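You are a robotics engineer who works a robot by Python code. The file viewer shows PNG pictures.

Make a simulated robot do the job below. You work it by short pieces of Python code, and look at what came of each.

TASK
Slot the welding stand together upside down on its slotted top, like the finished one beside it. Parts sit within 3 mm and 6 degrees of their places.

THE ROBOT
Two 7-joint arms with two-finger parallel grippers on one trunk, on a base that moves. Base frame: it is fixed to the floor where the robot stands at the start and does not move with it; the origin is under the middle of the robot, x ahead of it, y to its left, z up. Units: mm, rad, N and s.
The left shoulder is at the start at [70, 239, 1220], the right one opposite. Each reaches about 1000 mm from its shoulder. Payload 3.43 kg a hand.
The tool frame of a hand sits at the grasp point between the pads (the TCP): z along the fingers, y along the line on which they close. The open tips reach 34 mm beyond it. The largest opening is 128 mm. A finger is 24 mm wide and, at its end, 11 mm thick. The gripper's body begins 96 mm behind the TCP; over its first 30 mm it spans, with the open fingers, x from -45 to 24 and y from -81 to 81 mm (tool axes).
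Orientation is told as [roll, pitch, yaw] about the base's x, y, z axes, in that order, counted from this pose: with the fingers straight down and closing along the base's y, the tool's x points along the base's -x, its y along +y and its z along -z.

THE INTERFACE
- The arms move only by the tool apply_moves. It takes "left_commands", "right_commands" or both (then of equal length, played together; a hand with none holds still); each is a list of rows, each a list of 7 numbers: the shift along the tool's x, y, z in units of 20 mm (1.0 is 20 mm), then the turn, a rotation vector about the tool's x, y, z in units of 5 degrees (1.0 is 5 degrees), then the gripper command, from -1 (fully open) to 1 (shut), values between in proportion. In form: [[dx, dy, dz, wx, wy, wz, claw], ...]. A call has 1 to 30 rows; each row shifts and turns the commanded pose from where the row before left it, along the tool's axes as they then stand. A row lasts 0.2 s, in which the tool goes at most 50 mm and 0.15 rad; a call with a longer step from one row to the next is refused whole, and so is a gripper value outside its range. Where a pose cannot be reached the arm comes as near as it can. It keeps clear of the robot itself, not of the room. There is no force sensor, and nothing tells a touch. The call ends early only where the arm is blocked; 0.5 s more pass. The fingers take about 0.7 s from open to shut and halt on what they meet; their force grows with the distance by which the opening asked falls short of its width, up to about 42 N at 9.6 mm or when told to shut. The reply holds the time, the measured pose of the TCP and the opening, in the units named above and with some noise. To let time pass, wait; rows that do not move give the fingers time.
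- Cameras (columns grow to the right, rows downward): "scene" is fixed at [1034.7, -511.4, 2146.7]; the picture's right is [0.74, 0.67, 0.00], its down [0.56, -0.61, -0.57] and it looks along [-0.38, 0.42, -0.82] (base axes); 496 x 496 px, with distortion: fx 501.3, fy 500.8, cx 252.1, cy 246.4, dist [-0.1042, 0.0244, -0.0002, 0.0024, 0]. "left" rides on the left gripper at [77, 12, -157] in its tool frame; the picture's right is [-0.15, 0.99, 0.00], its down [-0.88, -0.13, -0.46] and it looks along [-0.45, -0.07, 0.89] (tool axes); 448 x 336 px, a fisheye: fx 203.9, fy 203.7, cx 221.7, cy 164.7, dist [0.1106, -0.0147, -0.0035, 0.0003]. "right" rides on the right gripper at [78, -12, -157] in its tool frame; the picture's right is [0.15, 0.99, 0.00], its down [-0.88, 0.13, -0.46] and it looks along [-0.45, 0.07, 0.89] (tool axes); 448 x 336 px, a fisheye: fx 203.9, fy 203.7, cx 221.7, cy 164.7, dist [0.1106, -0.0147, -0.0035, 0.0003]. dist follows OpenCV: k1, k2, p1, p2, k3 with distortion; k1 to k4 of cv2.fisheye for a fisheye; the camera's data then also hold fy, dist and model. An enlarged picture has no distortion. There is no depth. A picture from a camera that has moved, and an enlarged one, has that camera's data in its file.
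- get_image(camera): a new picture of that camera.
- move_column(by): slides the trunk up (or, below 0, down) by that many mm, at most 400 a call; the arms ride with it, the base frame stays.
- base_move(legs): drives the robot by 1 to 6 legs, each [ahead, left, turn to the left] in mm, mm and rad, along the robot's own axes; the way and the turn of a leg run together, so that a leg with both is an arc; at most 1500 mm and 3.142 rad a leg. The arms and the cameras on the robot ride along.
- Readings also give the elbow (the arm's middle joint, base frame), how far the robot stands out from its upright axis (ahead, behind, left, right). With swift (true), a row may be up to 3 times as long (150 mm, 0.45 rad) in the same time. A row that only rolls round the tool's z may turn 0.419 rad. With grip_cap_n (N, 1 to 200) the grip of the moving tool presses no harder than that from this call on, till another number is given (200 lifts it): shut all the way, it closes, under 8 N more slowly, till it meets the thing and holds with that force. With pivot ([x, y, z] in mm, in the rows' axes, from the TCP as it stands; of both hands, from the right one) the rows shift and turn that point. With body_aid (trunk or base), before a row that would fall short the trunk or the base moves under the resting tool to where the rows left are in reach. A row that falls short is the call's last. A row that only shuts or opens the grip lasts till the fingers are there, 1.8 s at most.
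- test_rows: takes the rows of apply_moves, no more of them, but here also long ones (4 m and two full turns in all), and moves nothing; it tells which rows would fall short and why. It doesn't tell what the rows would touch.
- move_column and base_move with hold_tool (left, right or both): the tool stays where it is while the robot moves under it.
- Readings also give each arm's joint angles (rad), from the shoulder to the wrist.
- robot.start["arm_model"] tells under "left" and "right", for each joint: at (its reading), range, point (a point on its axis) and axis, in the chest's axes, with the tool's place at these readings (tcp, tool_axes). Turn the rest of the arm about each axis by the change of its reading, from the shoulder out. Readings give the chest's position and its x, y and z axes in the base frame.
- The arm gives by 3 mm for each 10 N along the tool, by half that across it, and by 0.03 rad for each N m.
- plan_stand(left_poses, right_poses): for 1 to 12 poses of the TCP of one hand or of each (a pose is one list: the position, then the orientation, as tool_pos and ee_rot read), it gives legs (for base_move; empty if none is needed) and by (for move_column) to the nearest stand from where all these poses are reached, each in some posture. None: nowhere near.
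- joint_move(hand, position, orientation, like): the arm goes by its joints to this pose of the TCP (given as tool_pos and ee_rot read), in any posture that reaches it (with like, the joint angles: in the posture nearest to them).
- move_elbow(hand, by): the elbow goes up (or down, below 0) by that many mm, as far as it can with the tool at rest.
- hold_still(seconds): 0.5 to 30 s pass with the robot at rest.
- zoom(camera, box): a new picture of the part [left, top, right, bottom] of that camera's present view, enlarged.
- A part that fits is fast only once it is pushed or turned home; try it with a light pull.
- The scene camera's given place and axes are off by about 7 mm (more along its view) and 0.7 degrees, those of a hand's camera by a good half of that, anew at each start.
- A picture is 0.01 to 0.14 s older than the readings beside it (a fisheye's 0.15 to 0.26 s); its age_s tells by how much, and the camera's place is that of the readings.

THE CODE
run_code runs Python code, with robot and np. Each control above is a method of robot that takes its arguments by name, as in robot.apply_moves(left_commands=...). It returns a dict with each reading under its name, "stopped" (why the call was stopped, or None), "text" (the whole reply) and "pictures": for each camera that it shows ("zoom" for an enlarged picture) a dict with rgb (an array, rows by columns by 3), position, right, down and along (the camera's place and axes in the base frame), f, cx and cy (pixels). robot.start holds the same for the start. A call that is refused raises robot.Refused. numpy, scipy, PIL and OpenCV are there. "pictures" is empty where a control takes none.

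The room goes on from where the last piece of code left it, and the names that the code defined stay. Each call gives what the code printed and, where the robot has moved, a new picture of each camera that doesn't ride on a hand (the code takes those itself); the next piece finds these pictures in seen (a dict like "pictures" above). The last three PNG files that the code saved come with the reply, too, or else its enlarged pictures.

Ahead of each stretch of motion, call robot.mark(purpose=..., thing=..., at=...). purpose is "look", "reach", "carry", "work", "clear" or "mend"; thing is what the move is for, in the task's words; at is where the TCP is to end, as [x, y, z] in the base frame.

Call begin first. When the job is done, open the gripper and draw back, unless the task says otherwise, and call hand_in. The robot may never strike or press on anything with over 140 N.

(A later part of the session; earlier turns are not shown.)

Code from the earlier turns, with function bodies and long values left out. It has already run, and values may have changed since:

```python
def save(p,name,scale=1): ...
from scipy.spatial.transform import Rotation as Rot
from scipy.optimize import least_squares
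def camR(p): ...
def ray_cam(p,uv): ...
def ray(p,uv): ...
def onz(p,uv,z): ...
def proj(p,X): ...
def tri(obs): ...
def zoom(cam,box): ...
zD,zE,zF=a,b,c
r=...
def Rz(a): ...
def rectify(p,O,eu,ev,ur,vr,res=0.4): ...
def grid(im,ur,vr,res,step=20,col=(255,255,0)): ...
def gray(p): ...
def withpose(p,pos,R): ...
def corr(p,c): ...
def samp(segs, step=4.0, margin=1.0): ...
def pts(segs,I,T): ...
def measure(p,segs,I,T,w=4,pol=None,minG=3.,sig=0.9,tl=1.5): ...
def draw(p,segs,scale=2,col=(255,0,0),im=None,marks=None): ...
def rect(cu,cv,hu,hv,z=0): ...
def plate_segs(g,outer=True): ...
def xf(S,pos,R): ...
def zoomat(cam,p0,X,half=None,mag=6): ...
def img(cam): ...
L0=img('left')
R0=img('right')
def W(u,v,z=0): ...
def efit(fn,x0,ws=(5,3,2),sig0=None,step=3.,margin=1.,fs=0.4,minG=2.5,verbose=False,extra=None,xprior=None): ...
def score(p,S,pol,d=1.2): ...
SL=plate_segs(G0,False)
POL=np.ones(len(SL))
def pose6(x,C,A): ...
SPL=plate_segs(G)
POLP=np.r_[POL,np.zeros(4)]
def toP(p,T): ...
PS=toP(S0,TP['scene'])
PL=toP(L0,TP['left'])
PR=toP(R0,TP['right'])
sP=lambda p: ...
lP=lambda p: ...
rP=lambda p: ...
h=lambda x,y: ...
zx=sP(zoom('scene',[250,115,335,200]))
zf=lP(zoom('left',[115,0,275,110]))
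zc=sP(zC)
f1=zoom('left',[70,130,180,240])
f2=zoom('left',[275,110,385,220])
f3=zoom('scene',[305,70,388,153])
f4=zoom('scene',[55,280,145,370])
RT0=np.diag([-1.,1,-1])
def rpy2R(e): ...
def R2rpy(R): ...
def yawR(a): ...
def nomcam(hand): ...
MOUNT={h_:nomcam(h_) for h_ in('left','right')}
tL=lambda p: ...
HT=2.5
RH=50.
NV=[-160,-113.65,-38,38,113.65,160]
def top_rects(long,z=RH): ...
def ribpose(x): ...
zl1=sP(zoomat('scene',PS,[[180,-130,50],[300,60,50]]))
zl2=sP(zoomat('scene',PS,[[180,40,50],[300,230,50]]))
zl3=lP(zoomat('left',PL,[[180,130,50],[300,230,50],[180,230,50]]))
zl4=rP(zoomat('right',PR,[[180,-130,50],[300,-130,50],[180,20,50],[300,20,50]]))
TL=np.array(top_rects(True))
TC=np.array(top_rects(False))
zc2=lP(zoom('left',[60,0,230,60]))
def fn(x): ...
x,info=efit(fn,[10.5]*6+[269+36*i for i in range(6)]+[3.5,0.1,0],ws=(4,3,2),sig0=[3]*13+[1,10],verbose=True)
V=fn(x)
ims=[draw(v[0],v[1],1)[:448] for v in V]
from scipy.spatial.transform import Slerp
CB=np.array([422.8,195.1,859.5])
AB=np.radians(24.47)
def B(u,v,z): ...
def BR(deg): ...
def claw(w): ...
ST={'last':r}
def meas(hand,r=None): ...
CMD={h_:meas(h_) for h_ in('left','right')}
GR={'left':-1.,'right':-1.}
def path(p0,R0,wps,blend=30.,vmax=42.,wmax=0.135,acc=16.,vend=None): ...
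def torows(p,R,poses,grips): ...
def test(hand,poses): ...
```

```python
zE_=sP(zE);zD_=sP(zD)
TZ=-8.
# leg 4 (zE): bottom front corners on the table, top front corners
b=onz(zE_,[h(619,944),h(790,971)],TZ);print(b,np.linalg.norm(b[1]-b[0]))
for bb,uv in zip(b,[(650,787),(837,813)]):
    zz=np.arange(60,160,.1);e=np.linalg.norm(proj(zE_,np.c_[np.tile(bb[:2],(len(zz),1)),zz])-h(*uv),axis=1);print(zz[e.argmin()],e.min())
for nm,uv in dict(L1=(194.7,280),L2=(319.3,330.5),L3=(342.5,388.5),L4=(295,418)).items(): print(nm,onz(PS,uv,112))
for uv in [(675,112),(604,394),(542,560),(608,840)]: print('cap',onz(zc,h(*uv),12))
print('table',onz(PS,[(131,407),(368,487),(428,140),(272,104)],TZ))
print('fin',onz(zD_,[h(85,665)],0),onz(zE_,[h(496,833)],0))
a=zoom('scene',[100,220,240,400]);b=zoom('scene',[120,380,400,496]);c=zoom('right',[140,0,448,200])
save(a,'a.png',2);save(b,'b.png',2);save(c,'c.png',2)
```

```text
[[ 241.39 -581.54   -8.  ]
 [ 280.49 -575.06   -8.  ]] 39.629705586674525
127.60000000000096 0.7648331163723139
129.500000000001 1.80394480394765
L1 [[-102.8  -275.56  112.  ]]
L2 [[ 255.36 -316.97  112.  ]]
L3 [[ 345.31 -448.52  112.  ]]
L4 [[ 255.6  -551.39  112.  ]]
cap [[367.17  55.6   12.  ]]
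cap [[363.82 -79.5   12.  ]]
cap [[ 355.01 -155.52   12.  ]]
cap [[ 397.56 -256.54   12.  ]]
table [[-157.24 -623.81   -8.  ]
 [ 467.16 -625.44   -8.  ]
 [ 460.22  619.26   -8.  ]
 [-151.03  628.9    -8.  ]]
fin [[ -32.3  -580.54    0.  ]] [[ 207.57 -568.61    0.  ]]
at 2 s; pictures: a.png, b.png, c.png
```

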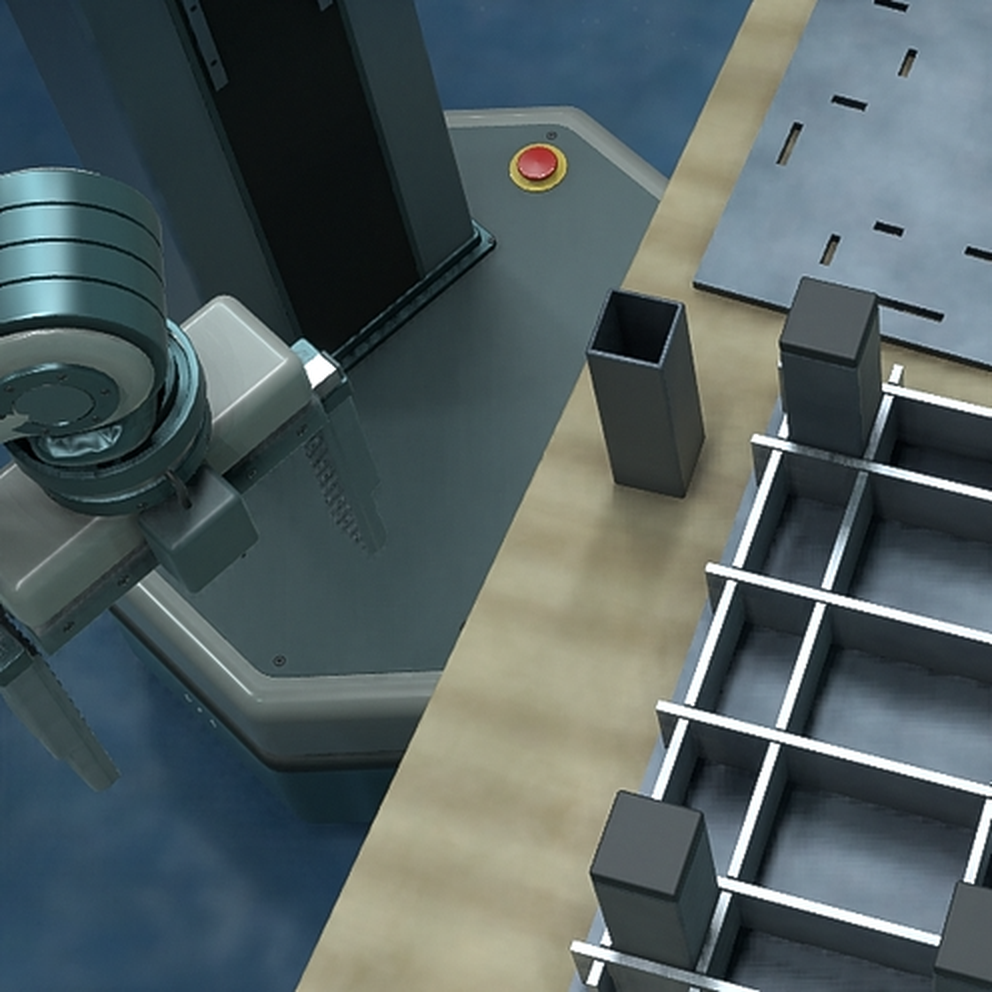

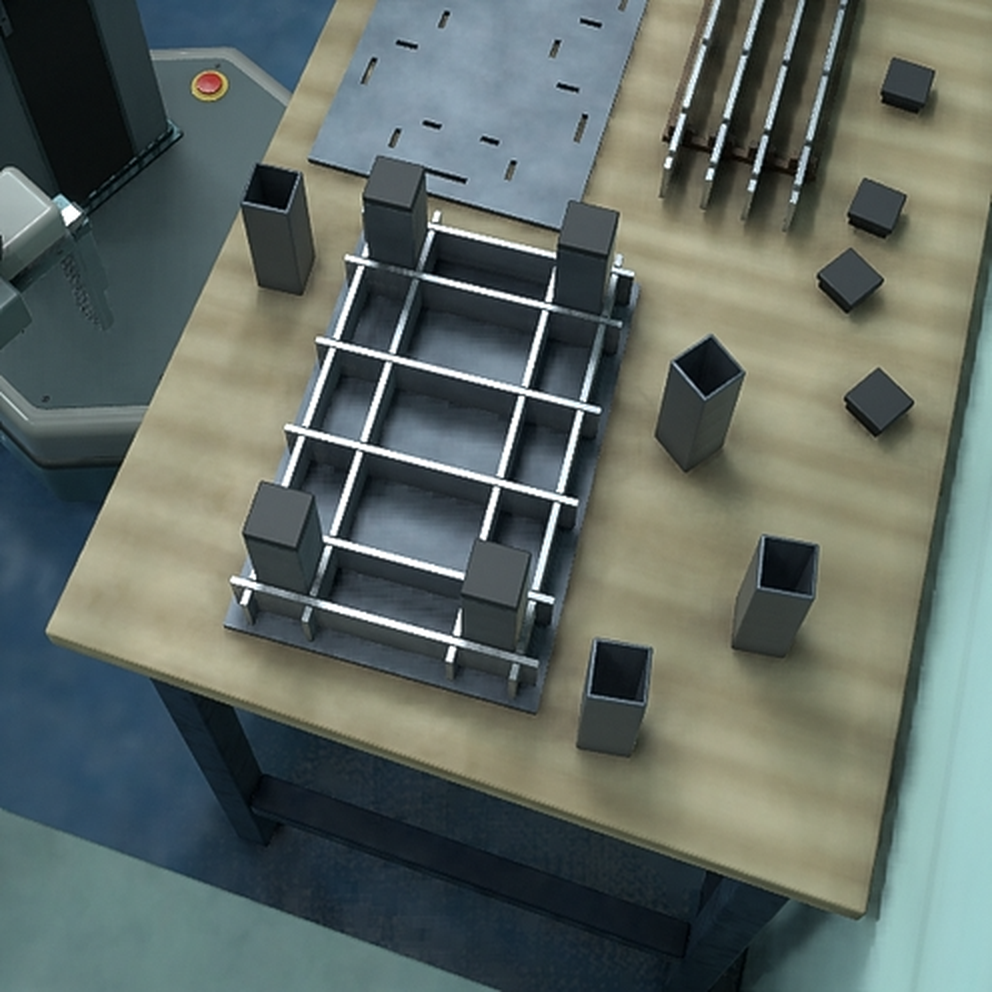

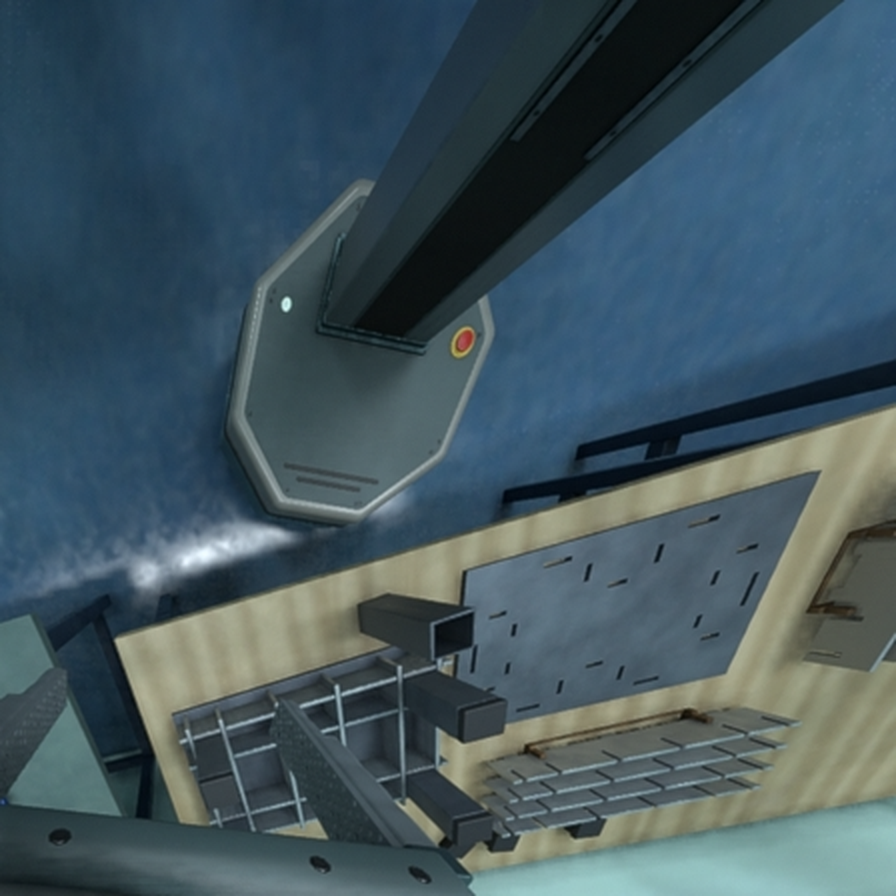

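```python
AM=robot.start['arm_model']
def fk(hand,q):
    m=AM[hand];R=np.eye(3);t=np.zeros(3);J=[]
    for i in range(7):
        a=np.array(m['axis'][i]);a/=np.linalg.norm(a);p=np.array(m['point'][i]);J.append((R@p+t,R@a))
        Ri=Rot.from_rotvec(a*(q[i]-m['at'][i])).as_matrix();t=t+R@(p-Ri@p);R=R@Ri
    return R@np.array(m['tcp'])+t,R@np.array(m['tool_axes']).T,J
for j4 in(0.035,0.3,0.6,1.,2.,2.3,2.51):
    q=np.array(AM['left']['at']);q[3]=j4;_,_,J=fk('left',q);print(j4,np.linalg.norm(J[5][0]-J[1][0]))
def pz(u,v,z,d): return [*B(u,v,z),*R2rpy(BR(d))]
print(robot.plan_stand(left_poses=[pz(186,51,60,-90),pz(294,51,60,-90),pz(-100,0,55,-90),pz(-100,0,130,-90),pz(100,0,55,-90),pz(10,270,120,0),pz(10,450,60,0),pz(0,160,120,0),pz(0,-160,60,0)])['text'])
print(robot.plan_stand(right_poses=[pz(-103,-270,200,0),pz(255,-300,130,30),pz(345,-440,130,0),pz(258,-555,130,0),pz(367,56,30,0),pz(397,-256,30,-30),pz(77,137,200,0),pz(-77,137,200,0),pz(-77,-137,200,0),pz(77,-137,200,0)])['text'])
```

```text
0.035 766.0243894891936
0.3 766.3013700881824
0.6 750.6454652458262
1.0 704.0781859905132
2.0 474.6900126688266
2.3 381.5038115685639
2.51 312.1993942037653
legs: [[0.0, 75.0, 0.0]]
by: -200.0
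legs: [[150.0, -150.0, 0.0], [0.0, 0.0, 1.571]]
by: -300.0
at 2 s; pictures: scene
```

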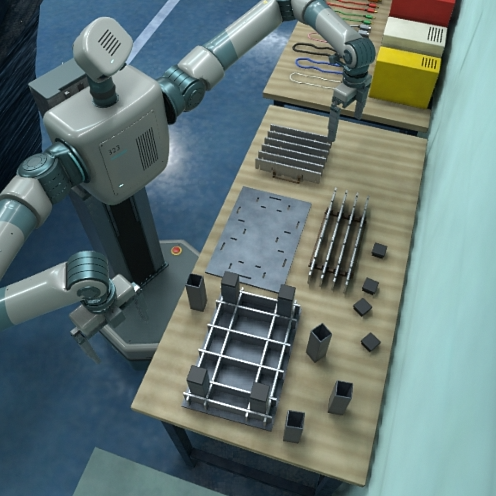

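```python
def show(r,hand):
    print('t',r['time_s'],'stop',r['stopped'],hand,r[hand+'_tool_pos'],r[hand+'_ee_rot'],'w',r[hand+'_width'],'q',r[hand+'_joint angles'],'chest',r['chest position'])
robot.mark(purpose='reach',thing='first long rib (face the table)',at=B(186,51,100).tolist())
r=robot.base_move(legs=[[0,0,float(AB-0.005)]],hold_tool='both');ST['last']=r
print(r['text'])
CMD={h_:meas(h_) for h_ in('left','right')}
print(test('left',[(B(186,51,100),BR(-90)),(B(186,51,60),BR(-90)),(B(186,51,130),BR(-90)),(B(-54,0,130),BR(-90)),(B(-54,0,55),BR(-90)),(B(-100,0,55),BR(-90)),(B(294,51,60),BR(-90))]))
print(test('left',[(B(10,270,60),BR(0)),(B(10,450,60),BR(0)),(B(0,160,120),BR(0)),(B(0,160,60),BR(0)),(B(0,-160,120),BR(0)),(B(0,-160,60),BR(0))]))
```

```text
time_s: 5.3
left_tool_pos: [447.5, 556.9, 1110.2]
left_ee_rot: [-0.002, 0.003, -0.002]
left_width: 128.0
left_joint angles: [-0.703, 2.337, 0.567, 1.698, 2.119, -1.25, 0.208]
left_elbow: [122.2, 598.1, 1436.8]
right_tool_pos: [502.4, -367.3, 1152.7]
right_ee_rot: [0.001, -0.003, -0.001]
right_width: 128.2
right_joint angles: [1.766, 1.531, -1.237, 2.147, -1.258, 2.0, -2.159]
right_elbow: [308.3, -603.0, 1238.9]
trunk travel left (down, up): [-700.0, 240.0]
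robot x, y, heading: [3.9, -1.4, 0.295]
stands out: [647.0, 299.0, 623.0, 740.0]
chest position: [3.5, -0.0, 1220.0]
chest axes: [[0.956, 0.2934, -0.0029], [-0.2934, 0.956, 0.0005], [0.0029, 0.0004, 1.0]]
cut short: leg 1
left hand would fall short: row 1, 2, 3, 4, 5, 6, 7 (row 1: joint 1, 2 at its end (1 is at the shoulder); short by 84.0 mm and 0.297 rad; another posture of the arm reaches the last pose; with body_aid the robot looks for a place from which the rows are in reach)
left hand would fall short: row 5, 6 (row 5: joint 1, 2 at its end (1 is at the shoulder); short by 270.0 mm and 0.0 rad; another posture of the arm reaches the last pose; with body_aid the robot looks for a place from which the rows are in reach)
at 5 s; pictures: scene
```

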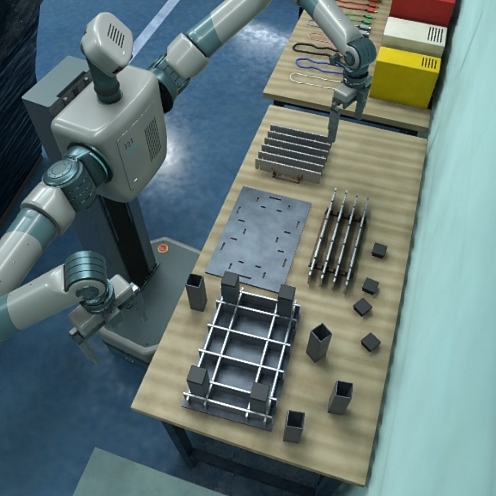

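```python
def chest(r=None):
    r=r or ST['last'];R=np.array(r['chest axes'],float).T;u,_,vt=np.linalg.svd(R);return np.array(r['chest position'],float),u@vt
def ik(hand,pos,R,q0,ch=None,wq=0.02,center=0.0):
    c,Rc=ch or chest();pt=Rc.T@(pos-c);Rt=Rc.T@R;rg=np.array(AM[hand]['range']);q0=np.clip(q0,rg[:,0]+1e-3,rg[:,1]-1e-3)
    mid=rg.mean(1);hw=(rg[:,1]-rg[:,0])/2
    def f(q):
        p,Q,_=fk(hand,q);return np.r_[(p-pt)/10,Rot.from_matrix(Rt.T@Q).as_rotvec()*30,wq*(q-q0),center*((q-mid)/hw)**5]
    o=least_squares(f,q0,bounds=(rg[:,0],rg[:,1]),max_nfev=60);q=o.x
    return q,np.linalg.norm(o.fun[:6])*10,np.minimum(q-rg[:,0],rg[:,1]-q).min()
c,Rc=chest();print(c+Rc@fk('left',r['left_joint angles'])[0],r['left_tool_pos'])
rng=np.random.default_rng(0);rg=np.array(AM['left']['range']);sols=[]
for i in range(25):
    q,e,m=ik('left',B(186,51,170),BR(-90),rng.uniform(rg[:,0],rg[:,1]),wq=0.001,center=0.1)
    if e<1 and not any(np.abs(q-s_).max()<.3 for s_ in sols): sols.append(q);print(q,e,m,c+Rc@fk('left',q)[2][3][0])
seq=[(186,51,60,-90),(294,51,60,-90),(100,0,55,-90),(-54,0,130,-90),(-100,0,130,-90),(-100,0,55,-90),(-50,150,130,-45),(10,270,60,0),(10,450,60,0),(10,300,130,0),(0,160,120,0),(0,0,60,0),(0,-160,60,0)]
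for q in sols:
    print('---',q)
    for s_ in seq:
        q,e,m=ik('left',B(*s_[:3]),BR(s_[3]),q,wq=0.01,center=0.1);print(s_,q,round(e,1),round(m,2))
```

```text
[ 444.9   555.71 1113.1 ] [447.5, 556.9, 1110.2]
[ 1.98  0.44 -2.09  1.61 -1.2   1.24  2.71] 0.06656436184076683 0.28825006680592224 [ 308.02  507.1  1364.05]
[ 1.78  0.51 -1.77  1.61  1.75 -1.46 -0.36] 0.011299259273507986 0.5430659276308956 [ 310.39  531.92 1295.55]
--- [ 1.98  0.44 -2.09  1.61 -1.2   1.24  2.71]
(186, 51, 60, -90) [ 1.62  0.5  -1.83  1.61 -1.53  1.34  2.8 ] 0.0 0.2
(294, 51, 60, -90) [ 1.57  0.35 -1.77  1.12 -1.49  1.39  2.46] 0.0 0.54
(100, 0, 55, -90) [ 2.    0.22 -2.39  1.84 -1.24  0.81  3.  ] 0.0 0.0
(-54, 0, 130, -90) [ 2.46 -0.07 -2.57  2.27 -0.84  0.4   3.  ] 9.6 0.0
(-100, 0, 130, -90) [ 2.56 -0.2  -2.57  2.39 -0.73  0.24  3.  ] 8.5 0.0
(-100, 0, 55, -90) [ 2.42 -0.3  -2.57  2.29 -0.71  0.25  3.  ] 51.3 0.0
(-50, 150, 130, -45) [ 2.3   0.66 -2.57  2.1  -0.83  0.9   3.  ] 142.5 0.0
(10, 270, 60, 0) [ 1.97  1.08 -2.57  1.71 -0.79  0.9   3.  ] 213.2 0.0
(10, 450, 60, 0) [ 2.17  1.42 -2.57  1.6  -1.16  1.21  3.  ] 150.1 0.0
(10, 300, 130, 0) [ 2.16  1.13 -2.57  1.67 -0.84  1.14  3.  ] 218.5 0.0
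(0, 160, 120, 0) [ 2.04  0.83 -2.57  1.78 -0.53  0.82  3.  ] 250.0 0.0
(0, 0, 60, 0) [ 2.    0.25 -2.29  2.13  1.65 -0.85  1.83] 0.1 0.27
(0, -160, 60, 0) [ 1.64  0.06 -1.83  1.79  1.59 -1.31  1.85] 0.0 0.46
--- [ 1.78  0.51 -1.77  1.61  1.75 -1.46 -0.36]
(186, 51, 60, -90) [ 1.57  0.51 -1.75  1.61  1.57 -1.39 -0.34] 0.0 0.62
(294, 51, 60, -90) [ 1.54  0.36 -1.72  1.12  1.62 -1.42 -0.68] 0.0 0.59
(100, 0, 55, -90) [ 1.57  0.45 -1.77  1.84  1.52 -1.38 -0.05] 0.0 0.63
(-54, 0, 130, -90) [ 1.77  0.41 -1.77  2.29  1.63 -1.36  0.41] 0.0 0.22
(-100, 0, 130, -90) [ 1.78  0.36 -1.77  2.4   1.61 -1.34  0.57] 0.0 0.11
(-100, 0, 55, -90) [ 1.59  0.36 -1.84  2.38  1.39 -1.38  0.6 ] 0.0 0.13
(-50, 150, 130, -45) [ 1.77  0.85 -1.79  2.47  1.6  -1.43  0.95] 0.0 0.04
(10, 270, 60, 0) [ 1.51  1.17 -1.71  2.29  1.42 -1.44  1.26] 0.0 0.22
(10, 450, 60, 0) [ 1.25  1.53 -1.43  2.1   1.47 -1.42  0.71] 0.0 0.41
(10, 300, 130, 0) [ 1.73  1.25 -1.74  2.29  1.59 -1.52  1.17] 0.0 0.22
(0, 160, 120, 0) [ 1.73  0.88 -1.79  2.33  1.58 -1.43  1.57] 0.0 0.18
(0, 0, 60, 0) [ 1.59  0.45 -1.79  2.13  1.47 -1.38  1.82] 0.0 0.38
(0, -160, 60, 0) [ 1.59  0.07 -1.77  1.79  1.54 -1.38  1.85] 0.0 0.47
at 5 s; pictures: none, as the robot has not moved
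```

```python
robot.mark(purpose='reach',thing='first long rib',at=B(186,51,165).tolist())
r=robot.base_move(legs=[[0,0,float(AB-0.295)]]);ST['last']=r
print(r['robot x, y, heading'],r['stopped']);show(r,'left');show(r,'right')
q,e,m=ik('left',B(186,51,165),BR(-90),np.array([1.78,0.51,-1.77,1.61,1.75,-1.46,-0.36]),wq=0.02,center=0.1);print(q,e,m)
try:
    r=robot.joint_move(hand='left',position=B(186,51,165).tolist(),orientation=R2rpy(BR(-90)).tolist(),like=q.tolist());ST['last']=r
    print(r['text'])
except robot.Refused as ex: print('refused',ex)
print(B(186,51,165),R2rpy(BR(-90)))
```

```text
[-1.7, -3.1, 0.43] None
t 6.5 stop None left [371.2, 609.8, 1112.1] [-0.003, 0.002, 0.131] w 128.0 q [-0.702, 2.337, 0.567, 1.7, 2.119, -1.25, 0.208] chest [3.5, -0.1, 1219.2]
t 6.5 stop None right [546.1, -300.3, 1151.8] [0.002, -0.001, 0.13] w 128.2 q [1.766, 1.531, -1.237, 2.147, -1.26, 2.0, -2.159] chest [3.5, -0.1, 1219.2]
[ 1.77  0.32 -1.78  1.48  1.78 -1.44 -0.45] 0.0005417692876396503 0.563746266983949
time_s: 14.4
left_tool_pos: [570.3, 318.7, 1025.3]
left_ee_rot: [-0.001, 0.0, -1.144]
left_width: 128.0
left_joint angles: [1.738, 0.33, -1.717, 1.497, 1.733, -1.489, -0.424]
left_elbow: [289.4, 513.7, 1280.5]
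right_tool_pos: [546.0, -299.8, 1152.0]
right_ee_rot: [0.002, -0.001, 0.13]
right_width: 128.2
right_joint angles: [1.728, 1.529, -1.192, 2.149, -1.257, 2.005, -2.154]
right_elbow: [382.1, -557.0, 1239.7]
trunk travel left (down, up): [-700.0, 240.0]
robot x, y, heading: [-1.7, -3.0, 0.43]
stands out: [733.0, 299.0, 420.0, 742.0]
chest position: [5.8, 0.2, 1217.9]
chest axes: [[0.9093, 0.4161, -0.0035], [-0.4161, 0.9093, 0.0017], [0.0038, -0.0001, 1.0]]
[ 570.97  318.56 1024.5 ] [ 0.    0.   -1.14]
at 14 s; pictures: scene
```

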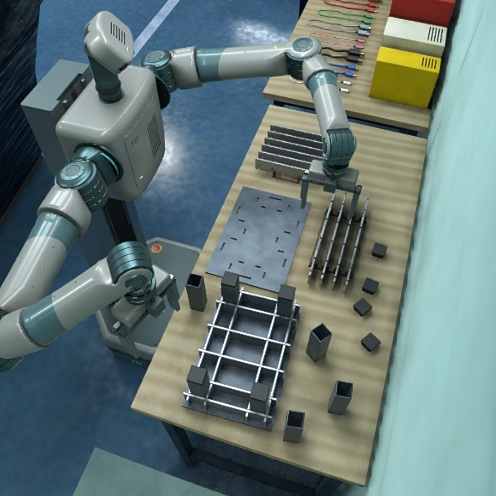

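```python
def seg_hits_box(o,X,pos,R,lo,hi):
    """does the segment o->X pass through the box (local lo..hi)"""
    a=(o-pos)@R;d=(X-pos)@R-a;d=np.where(np.abs(d)<1e-9,1e-9,d)
    t1=(np.array(lo)-a)/d;t2=(np.array(hi)-a)/d
    tn=np.minimum(t1,t2).max(1);tf=np.maximum(t1,t2).min(1)
    return (tn<tf)&(tf>0)&(tn<0.9995)
def visf(boxes):
    def f(p,X):
        ok=np.ones(len(X),bool)
        for b in boxes: ok&=~seg_hits_box(np.array(p['position']),X,*b)
        return ok
    return f
def handboxes(pos,R,w,m=2.):
    w=w/2
    return [(pos,R,[-12-m,w-m,-96],[12+m,w+16+m,34+m]),(pos,R,[-12-m,-w-16-m,-96],[12+m,-w+m,34+m]),(pos,R,[-48,-90,-160],[27,90,-93]),(pos,R,[-50,-50,-300],[50,50,-160])]
def b2p(pos,R): return Rz(AB).T@(pos-CB),Rz(AB).T@R
def p2b(pos,R): return CB+Rz(AB)@pos,Rz(AB)@R
def camP(hand):   # predicted hand camera pose in the plate frame
    p,R=b2p(*meas(hand));return p+R@MOUNT[hand][0],R@MOUNT[hand][1]
def dpose(T,x): return T[0]+np.array(x[:3]),Rot.from_rotvec(np.array(x[3:6])*1e-3).as_matrix()@T[1]
def orbit(T,x,c=np.zeros(3)):
    Rr=Rot.from_rotvec(np.array(x[3:6])*1e-3).as_matrix();return c+Rr@(T[0]-c)+np.array(x[:3]),Rr@T[1]
def regfit(zs_,T0,boxes,ws=(6,4,2,2),S=None,pol=None,coarse=0,sig=(5,5,5,15,15,15)):
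    S=SPL if S is None else S;pol=POLP if pol is None else pol;vf=visf(boxes);x0=np.zeros(6)
    if coarse:
        best=max((sum(score(withpose(z,*orbit(T0,[dx,dy,0,0,0,0])),SL,POL,2) for z in zs_),dx,dy) for dx in np.arange(-coarse,coarse+.1,1.5) for dy in np.arange(-coarse,coarse+.1,1.5))
        x0[:2]=best[1:]
    x,info=efit(lambda x:[(withpose(z,*orbit(T0,x)),S,pol,vf) for z in zs_],x0,ws=ws,sig0=sig)
    return orbit(T0,x),x,info
def mosaic(ims,name,cols=2,scale=1):
    H=max(i.shape[0] for i in ims);Wd=max(i.shape[1] for i in ims);ims=[np.pad(i,((0,H-i.shape[0]),(0,Wd-i.shape[1]),(0,0))) for i in ims]
    while len(ims)%cols: ims.append(np.zeros_like(ims[0]))
    save(np.vstack([np.hstack(ims[i:i+cols]) for i in range(0,len(ims),cols)]),name,scale)
# mount first guess from the pads
MOUNT['left']=(np.array([77.5-4,12-3.4,-157+3.]),MOUNT['left'][1])
CAL={'left':[dict(tool=(np.array([446.2,559.6,1110.0]),rpy2R([-0.001,0,0.001])),given=(np.array(L0['position']),camR(L0)),cam=(PL['position'],camR(PL)))],
     'right':[dict(tool=(np.array([505.0,-366.7,1152.2]),rpy2R([0,0,-0.002])),given=(np.array(R0['position']),camR(R0)),cam=(PR['position'],camR(PR)))]}
I1=img('left');save(I1,'a.png',2)
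T0=camP('left');p0=withpose(I1,*T0)
zs_=[zoomat('left',p0,[[u+du,v+dv,0] for du in(-62,62) for dv in(-90,90)]) for u in(-60,60) for v in(-90,90)]
T,x,info=regfit(zs_,T0,handboxes(*b2p(*meas('left')),128),coarse=6);print(x,info['n'],np.round(info['mad'],2),info['sd'])
mosaic([draw(withpose(z,*T),SPL,1) for z in zs_],'b.png')
```

```text
[-0.91 -1.93 -1.1  -4.47 -5.5  -3.73] [69, 231, 79, 223] [0.06 0.07 0.16 0.1 ] [0.02 0.01 0.04 0.33 0.27 0.17]
at 14 s; pictures: a.png, b.png
```

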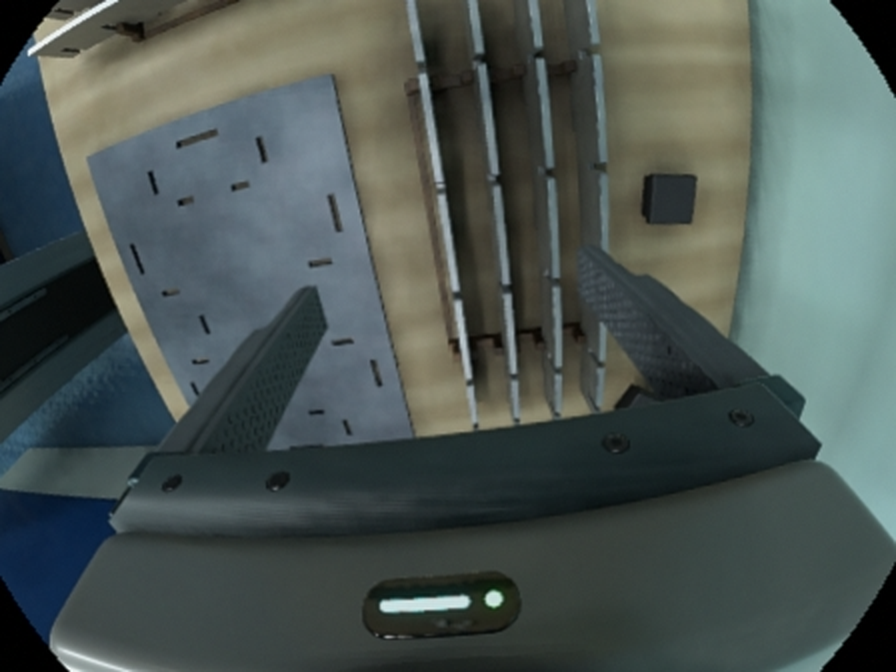

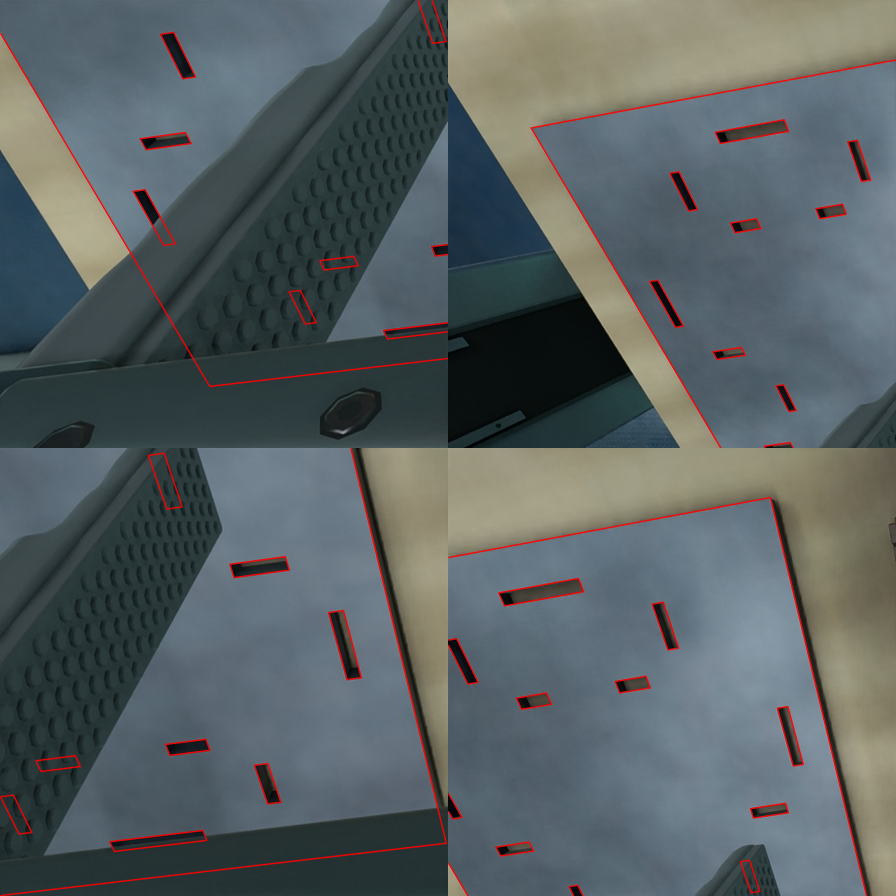

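```python
CAL['left'].append(dict(tool=meas('left'),given=(np.array(I1['position']),camR(I1)),cam=T))
T1=T
g1=zoom('left',[95,135,170,225]);g2=zoom('left',[280,115,360,205])
def padsegs(w,hx=12,zt=34):
    S=[]
    for s in(-1,1):
        y=s*w/2;S+=[[[hx,y,zt],[-hx,y,zt]],[[-hx,y,zt],[-hx,y,-40]],[[hx,y,zt],[hx,y,-40]]]
    return np.array(S,float)
mosaic([draw(withpose(z,*MOUNT['left']),padsegs(130),2) for z in(g1,g2)],'a.png')
def toolP(hand,Tc):
    R=Tc[1]@MOUNT[hand][1].T;return Tc[0]-R@MOUNT[hand][0],R
tp=toolP('left',T1);print(tp[0],b2p(*meas('left'))[0],Rot.from_matrix(tp[1]@b2p(*meas('left'))[1].T).as_rotvec()*1e3)
z=sP(zoomat('scene',PS,[tp[0]+[0,0,-20]]))
save(draw(z,xf(padsegs(130),*tp),2),'b.png')
```

```text
[183.82  49.52 165.48] [185.45  51.4  165.8 ] [-4.47 -5.5  -3.73]
at 14 s; pictures: a.png, b.png
```

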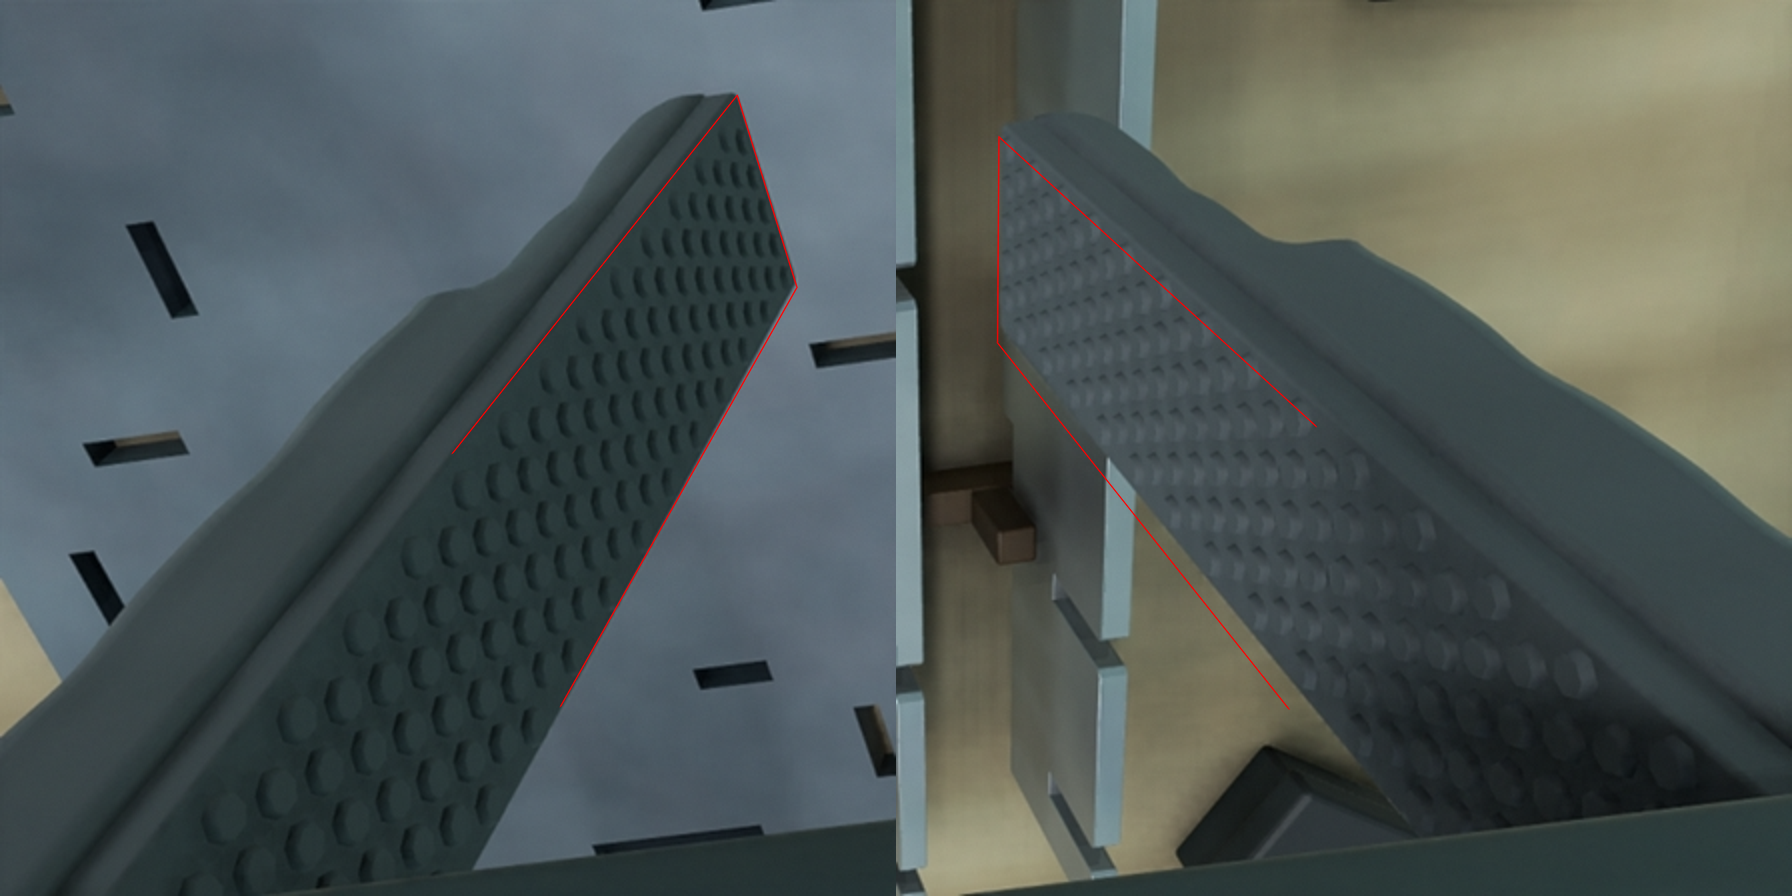

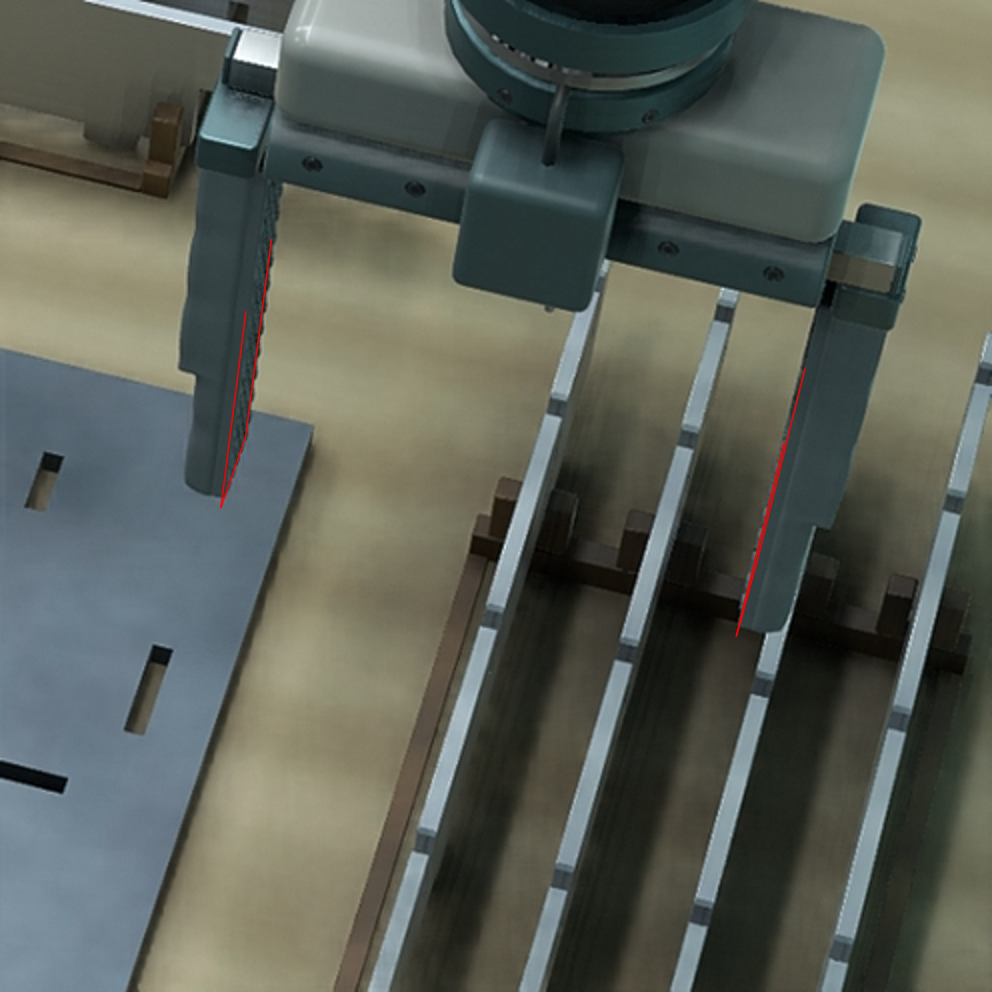

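```python
M0={h_:(MOUNT[h_][0].copy(),MOUNT[h_][1].copy()) for h_ in MOUNT}
def handeye(hand,fitB=True,tipsig=(1.,.4,1.),verbose=True):
    tip=np.array([0,0,34.])
    def un(x): return orbit(M0[hand],x[:6],tip),CB+x[6:9],AB+x[9]*1e-3
    def res(x,raw=False):
        M,C,A=un(x);r_=[]
        for c in CAL[hand]:
            p,R=c['tool'];Rt=c['cam'][1]@M[1].T;pt=c['cam'][0]-Rt@M[0]
            r_.append(np.r_[pt-Rz(A).T@(p-C),Rot.from_matrix(Rt@(Rz(A).T@R).T).as_rotvec()*1e3])
        if raw: return np.array(r_)
        return np.r_[(np.array(r_)/[.7,.7,.7,2,2,2]).ravel(),x[:3]/tipsig,x[3:6]/7,x[6:]/(np.array([5,5,5,8]) if fitB else .01)]
    o=least_squares(res,np.zeros(10))
    if verbose: print('handeye',o.x);print(res(o.x,True))
    return un(o.x)
MOUNT['left'],CB,AB=handeye('left');print(CB,np.degrees(AB))
def move(hand,wps,w=None,gspan=(0,1),pre=0,post=0,cap=None,**kw):
    """wps in the base frame; w: opening to reach over gspan (in waypoint units)"""
    p,R=CMD[hand];ps=path(p,R,wps,**kw);g0=GR[hand];g1=g0 if w is None else claw(w)
    gs=[g0+(g1-g0)*float(np.clip((f-gspan[0])/max(gspan[1]-gspan[0],1e-6),0,1)) for _,_,f in ps]
    rows=torows(p,R,ps,gs);rows=[[0]*6+[gs[0]]]*pre+rows+[[0.]*6+[g1]]*post
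    for i in range(0,len(rows),30):
        a={hand+'_commands':rows[i:i+30]}
        if cap: a['grip_cap_n']=cap
        r=robot.apply_moves(**a);ST['last']=r
        if r['stopped'] or 'short' in r['text']: print('!!',r['text']);CMD[hand]=meas(hand);GR[hand]=g1;return r
    CMD[hand]=(ps[-1][0],ps[-1][1]);GR[hand]=g1
    m=meas(hand);e=b2p(*m)[0]-b2p(*CMD[hand])[0]
    print('t %.1f rows %d'%(r['time_s'],len(rows)),hand,'P',b2p(*m)[0],'err',e,Rz(AB).T@Rot.from_matrix(m[1]@CMD[hand][1].T).as_rotvec()*1e3,'w',r[hand+'_width'],'z',r['chest position'][2])
    return r
def grip(hand,w,n=1,cap=None):
    a={hand+'_commands':[[0.]*6+[claw(w)]]*n}
    if cap: a['grip_cap_n']=cap
    r=robot.apply_moves(**a);ST['last']=r;GR[hand]=claw(w)
    m=meas(hand);print('t %.1f grip'%r['time_s'],r[hand+'_width'],'P',b2p(*m)[0],'err',b2p(*m)[0]-b2p(*CMD[hand])[0],Rz(AB).T@Rot.from_matrix(m[1]@CMD[hand][1].T).as_rotvec()*1e3,r['stopped']);return r
CMD={h_:meas(h_) for h_ in('left','right')}
robot.mark(purpose='reach',thing='first long rib',at=B(186,51,59).tolist())
r=move('left',[(B(186,51,98),BR(-90))],w=22,gspan=(0,.6),vmax=25)
print(r['text'])
```

```text
handeye [-0.22  0.16 -0.02 -5.21 -3.11  3.93  1.    2.01 -0.58 -0.74]
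[[-0.2   0.45  0.93  0.7   0.86  0.22]
 [ 0.17 -0.48 -0.92 -1.36 -0.28 -0.54]]
[423.8  197.11 858.92] 24.427722883657573
t 15.8 rows 5 left P [186.66  50.41  98.08] err [ 0.66 -0.59  0.08] [ 3.01  7.   -1.54] w 22.2 z 1216.3
time_s: 15.8
left_tool_pos: [572.9, 320.2, 957.0]
left_ee_rot: [-0.007, 0.003, -1.146]
left_width: 22.2
left_joint angles: [1.655, 0.323, -1.766, 1.489, 1.667, -1.412, -0.424]
left_elbow: [298.4, 515.4, 1245.0]
right_tool_pos: [546.0, -299.8, 1151.7]
right_ee_rot: [0.002, -0.001, 0.13]
right_width: 128.2
right_joint angles: [1.731, 1.527, -1.189, 2.145, -1.253, 2.011, -2.152]
right_elbow: [383.4, -558.7, 1236.1]
left joints allow a turn about the tool's z of: [2.443, -3.491]
trunk travel left (down, up): [-700.0, 240.0]
robot x, y, heading: [-1.7, -3.0, 0.43]
stands out: [720.0, 299.0, 419.0, 742.0]
chest position: [5.5, -0.3, 1216.3]
chest axes: [[0.9093, 0.4161, -0.0036], [-0.4161, 0.9093, 0.0017], [0.004, 0.0, 1.0]]
at 16 s; pictures: scene
```

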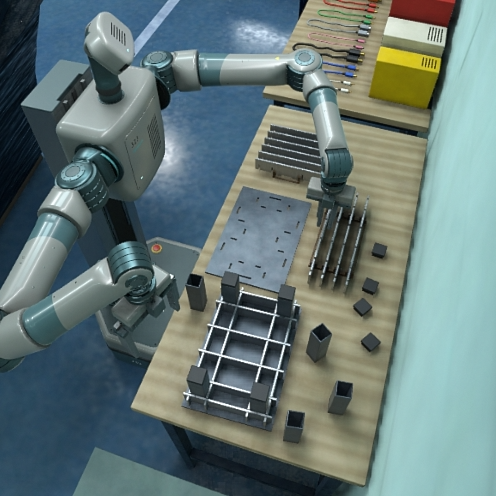

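```python
def reg(hand,boxes=(),ns=4,ws=(6,4,2,2),coarse=0,save_to=None,add=True,S=None,pol=None,tl=None):
    I=img(hand);T0=camP(hand);p0=withpose(I,*T0);w=ST['last'][hand+'_width']
    bx=handboxes(*b2p(*meas(hand)),w)+list(boxes)
    # pick tiles that cover the visible slots
    Sx=SL if S is None else S
    X=Sx.mean(1);X=X[visf(bx)(p0,X)];uv=proj(p0,X);ok=(uv[:,0]>8)&(uv[:,0]<440)&(uv[:,1]>6)&(uv[:,1]<330);uv=uv[ok]
    from scipy.cluster.vq import kmeans2
    cs,lab=kmeans2(uv,ns,seed=1,minit='++');zs_=[]
    for k in range(ns):
        a=uv[lab==k]
        if len(a)==0: continue
        c=(a.min(0)+a.max(0))/2;hh=max((a.max(0)-a.min(0)).max()/2+12,38)
        zs_.append(zoom(hand,np.round([max(0,c[0]-hh),max(0,c[1]-hh),min(448,c[0]+hh),min(336,c[1]+hh)])))
    T,x,info=regfit(zs_,T0,bx,ws=ws,coarse=coarse,S=S,pol=pol)
    tp=toolP(hand,T);m=b2p(*meas(hand))
    print('reg',hand,'n',info['n'],'mad',np.round(info['mad'],2),'sd',info['sd'],'\n  tool',tp[0],'d',tp[0]-m[0],Rot.from_matrix(tp[1]@m[1].T).as_rotvec()*1e3)
    if add: CAL[hand].append(dict(tool=meas(hand),given=(np.array(I['position']),camR(I)),cam=T))
    if save_to: mosaic([draw(withpose(z,*T),SPL if S is None else S,1) for z in zs_],save_to)
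    return T,withpose(I,*T),zs_
T,I,zs_=reg('left',save_to='a.png')
tp=toolP('left',T)
za_=withpose(zoomat('left',I,[[186,30,50],[186,120,50]]),*T);zb_=withpose(zoomat('left',I,[[186,120,50],[186,225,50]]),*T)
vf=visf(handboxes(*tp,22))
x,info=efit(lambda x:[(p,xf(TL,*ribpose([x[0],x[1],x[2],90+x[3],0,0])),-np.ones(len(TL)),vf) for p in(za_,zb_)],[186,51,1,0],ws=(6,4,2),sig0=[2,2,1,1],verbose=True);print(x)
S=np.concatenate([xf(TL,*ribpose([x[0],x[1],x[2],90+x[3],0,0])),xf(padsegs(24),*tp)])
mosaic([draw(p,S,2) for p in(za_,zb_)],'b.png')
```

```text
reg left n [106, 105, 180, 107] mad [0.17 0.18 0.11 0.05] sd [0.03 0.01 0.04 0.25 0.23 0.18] 
  tool [185.31  51.32 102.39] d [-1.34  0.91  4.31] [-0.75  0.06  1.8 ]
n [54, 54] mad [0.29 0.19]
[185.72  50.9   -3.39   0.02]
at 16 s; pictures: a.png, b.png
```

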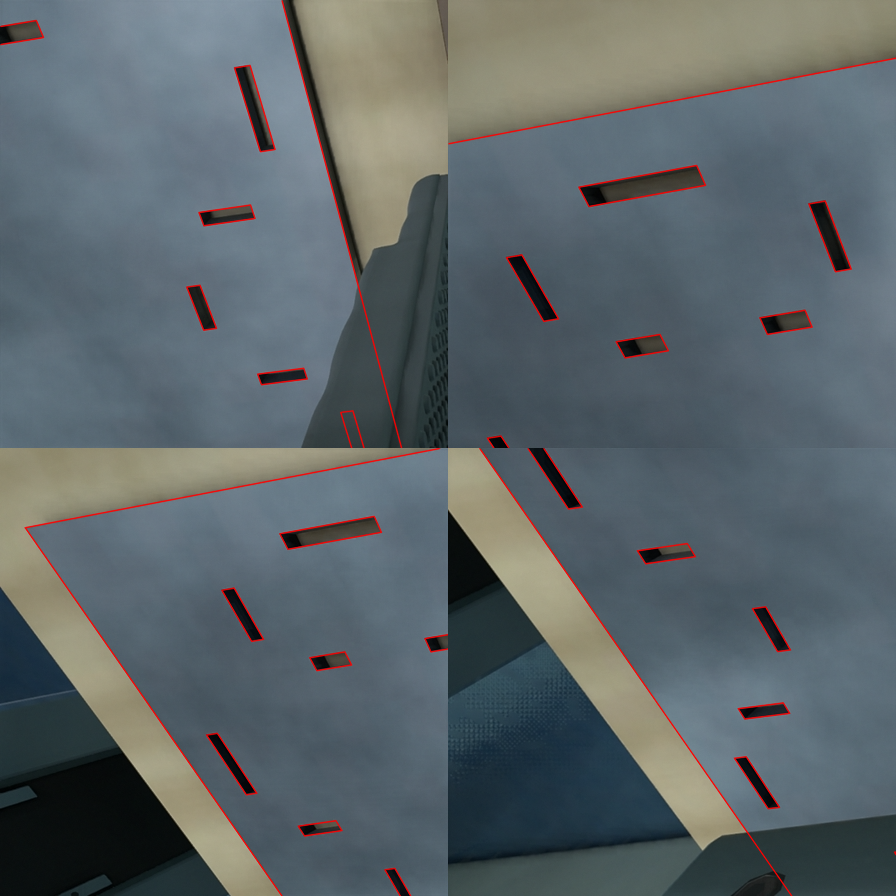

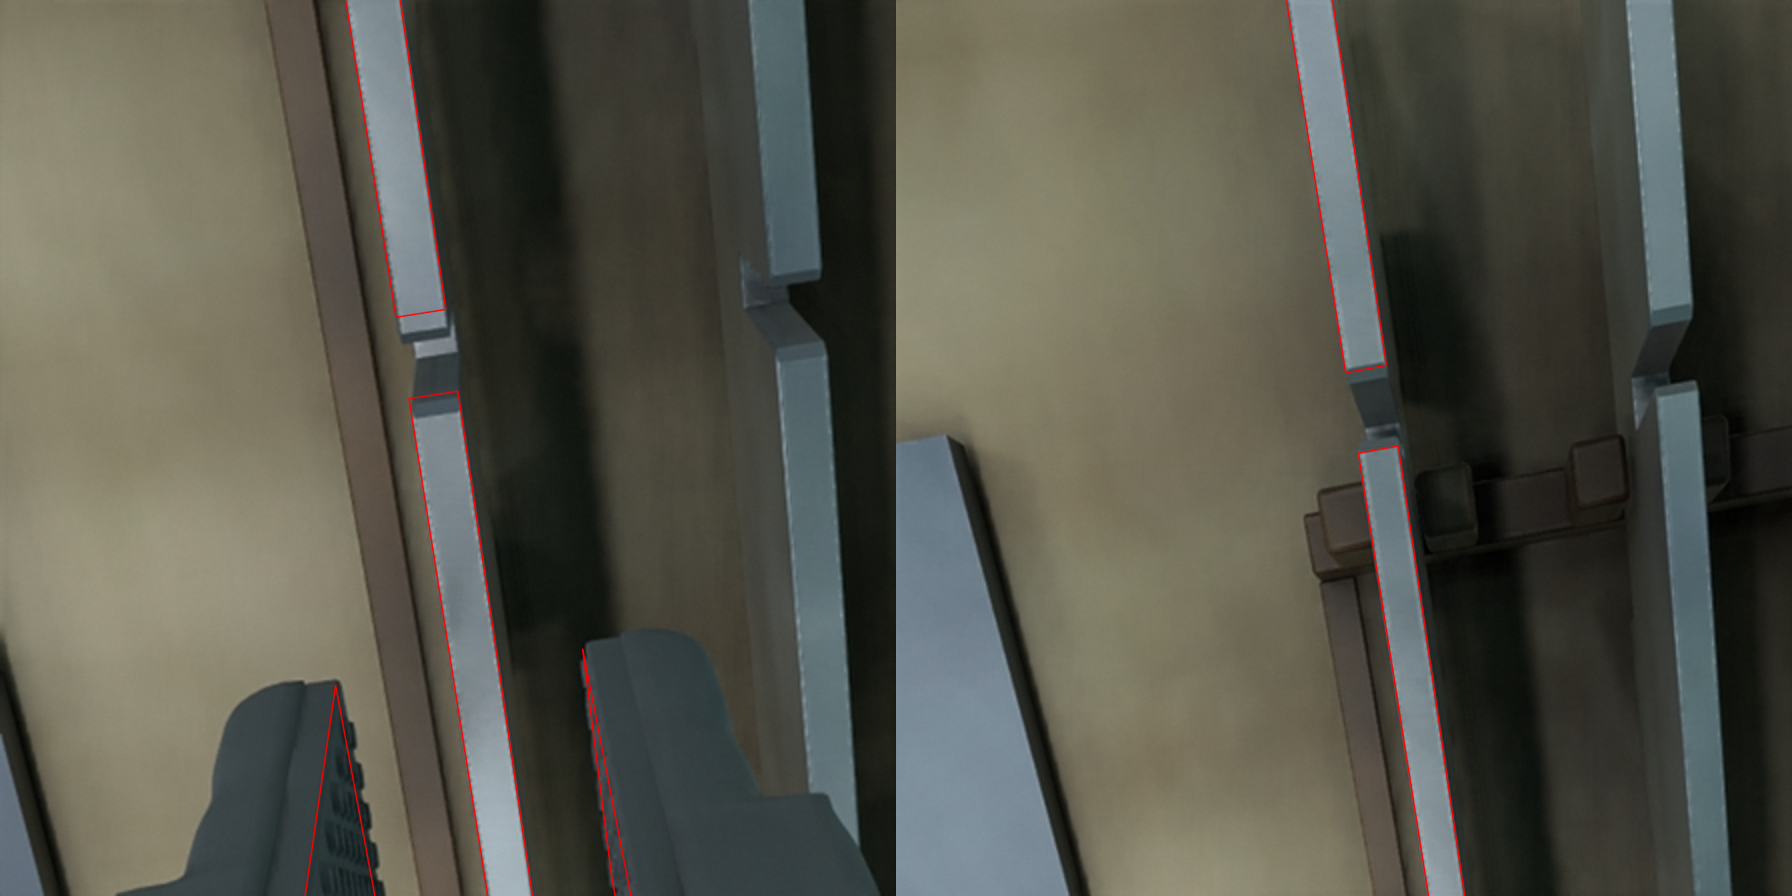

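```python
for c in CAL['left']:
    print(c['tool'][1].T@(c['given'][0]-c['tool'][0]),Rot.from_matrix((c['tool'][1].T@c['given'][1])@nomcam('left')[1].T).as_rotvec()*1e3)
print([z['age_s'] for z in zs_],[z['position'] for z in zs_])
r=robot.hold_still(seconds=0.5);ST['last']=r;show(r,'left')
T,I,zs_=reg('left',save_to='a.png')
c=CAL['left'][-1];print(c['tool'][1].T@(c['given'][0]-c['tool'][0]),Rot.from_matrix((c['tool'][1].T@c['given'][1])@nomcam('left')[1].T).as_rotvec()*1e3)
```

```text
[  79.09   12.02 -156.41] [0.37 0.13 1.92]
[  78.16   11.33 -155.81] [-1.35 -1.26  1.25]
[  78.74   10.51 -154.44] [-1.15 -2.1   0.87]
[0.224, 0.224, 0.224, 0.224] [array([ 551.2,  396.3, 1111.6]), array([ 551.2,  396.3, 1111.6]), array([ 551.2,  396.3, 1111.6]), array([ 551.2,  396.3, 1111.6])]
t 16.3 stop None left [572.8, 319.9, 957.2] [-0.007, 0.003, -1.146] w 22.2 q [1.656, 0.323, -1.766, 1.491, 1.667, -1.412, -0.422] chest [5.4, -0.4, 1216.3]
reg left n [104, 105, 176, 118] mad [0.14 0.16 0.07 0.05] sd [0.03 0.01 0.04 0.23 0.21 0.17] 
  tool [185.4   50.87  97.77] d [-1.04  0.69 -0.51] [-0.85 -1.79  1.08]
[  78.88   10.46 -154.44] [-2.   -2.58  1.29]
at 16 s; pictures: scene, a.png
```

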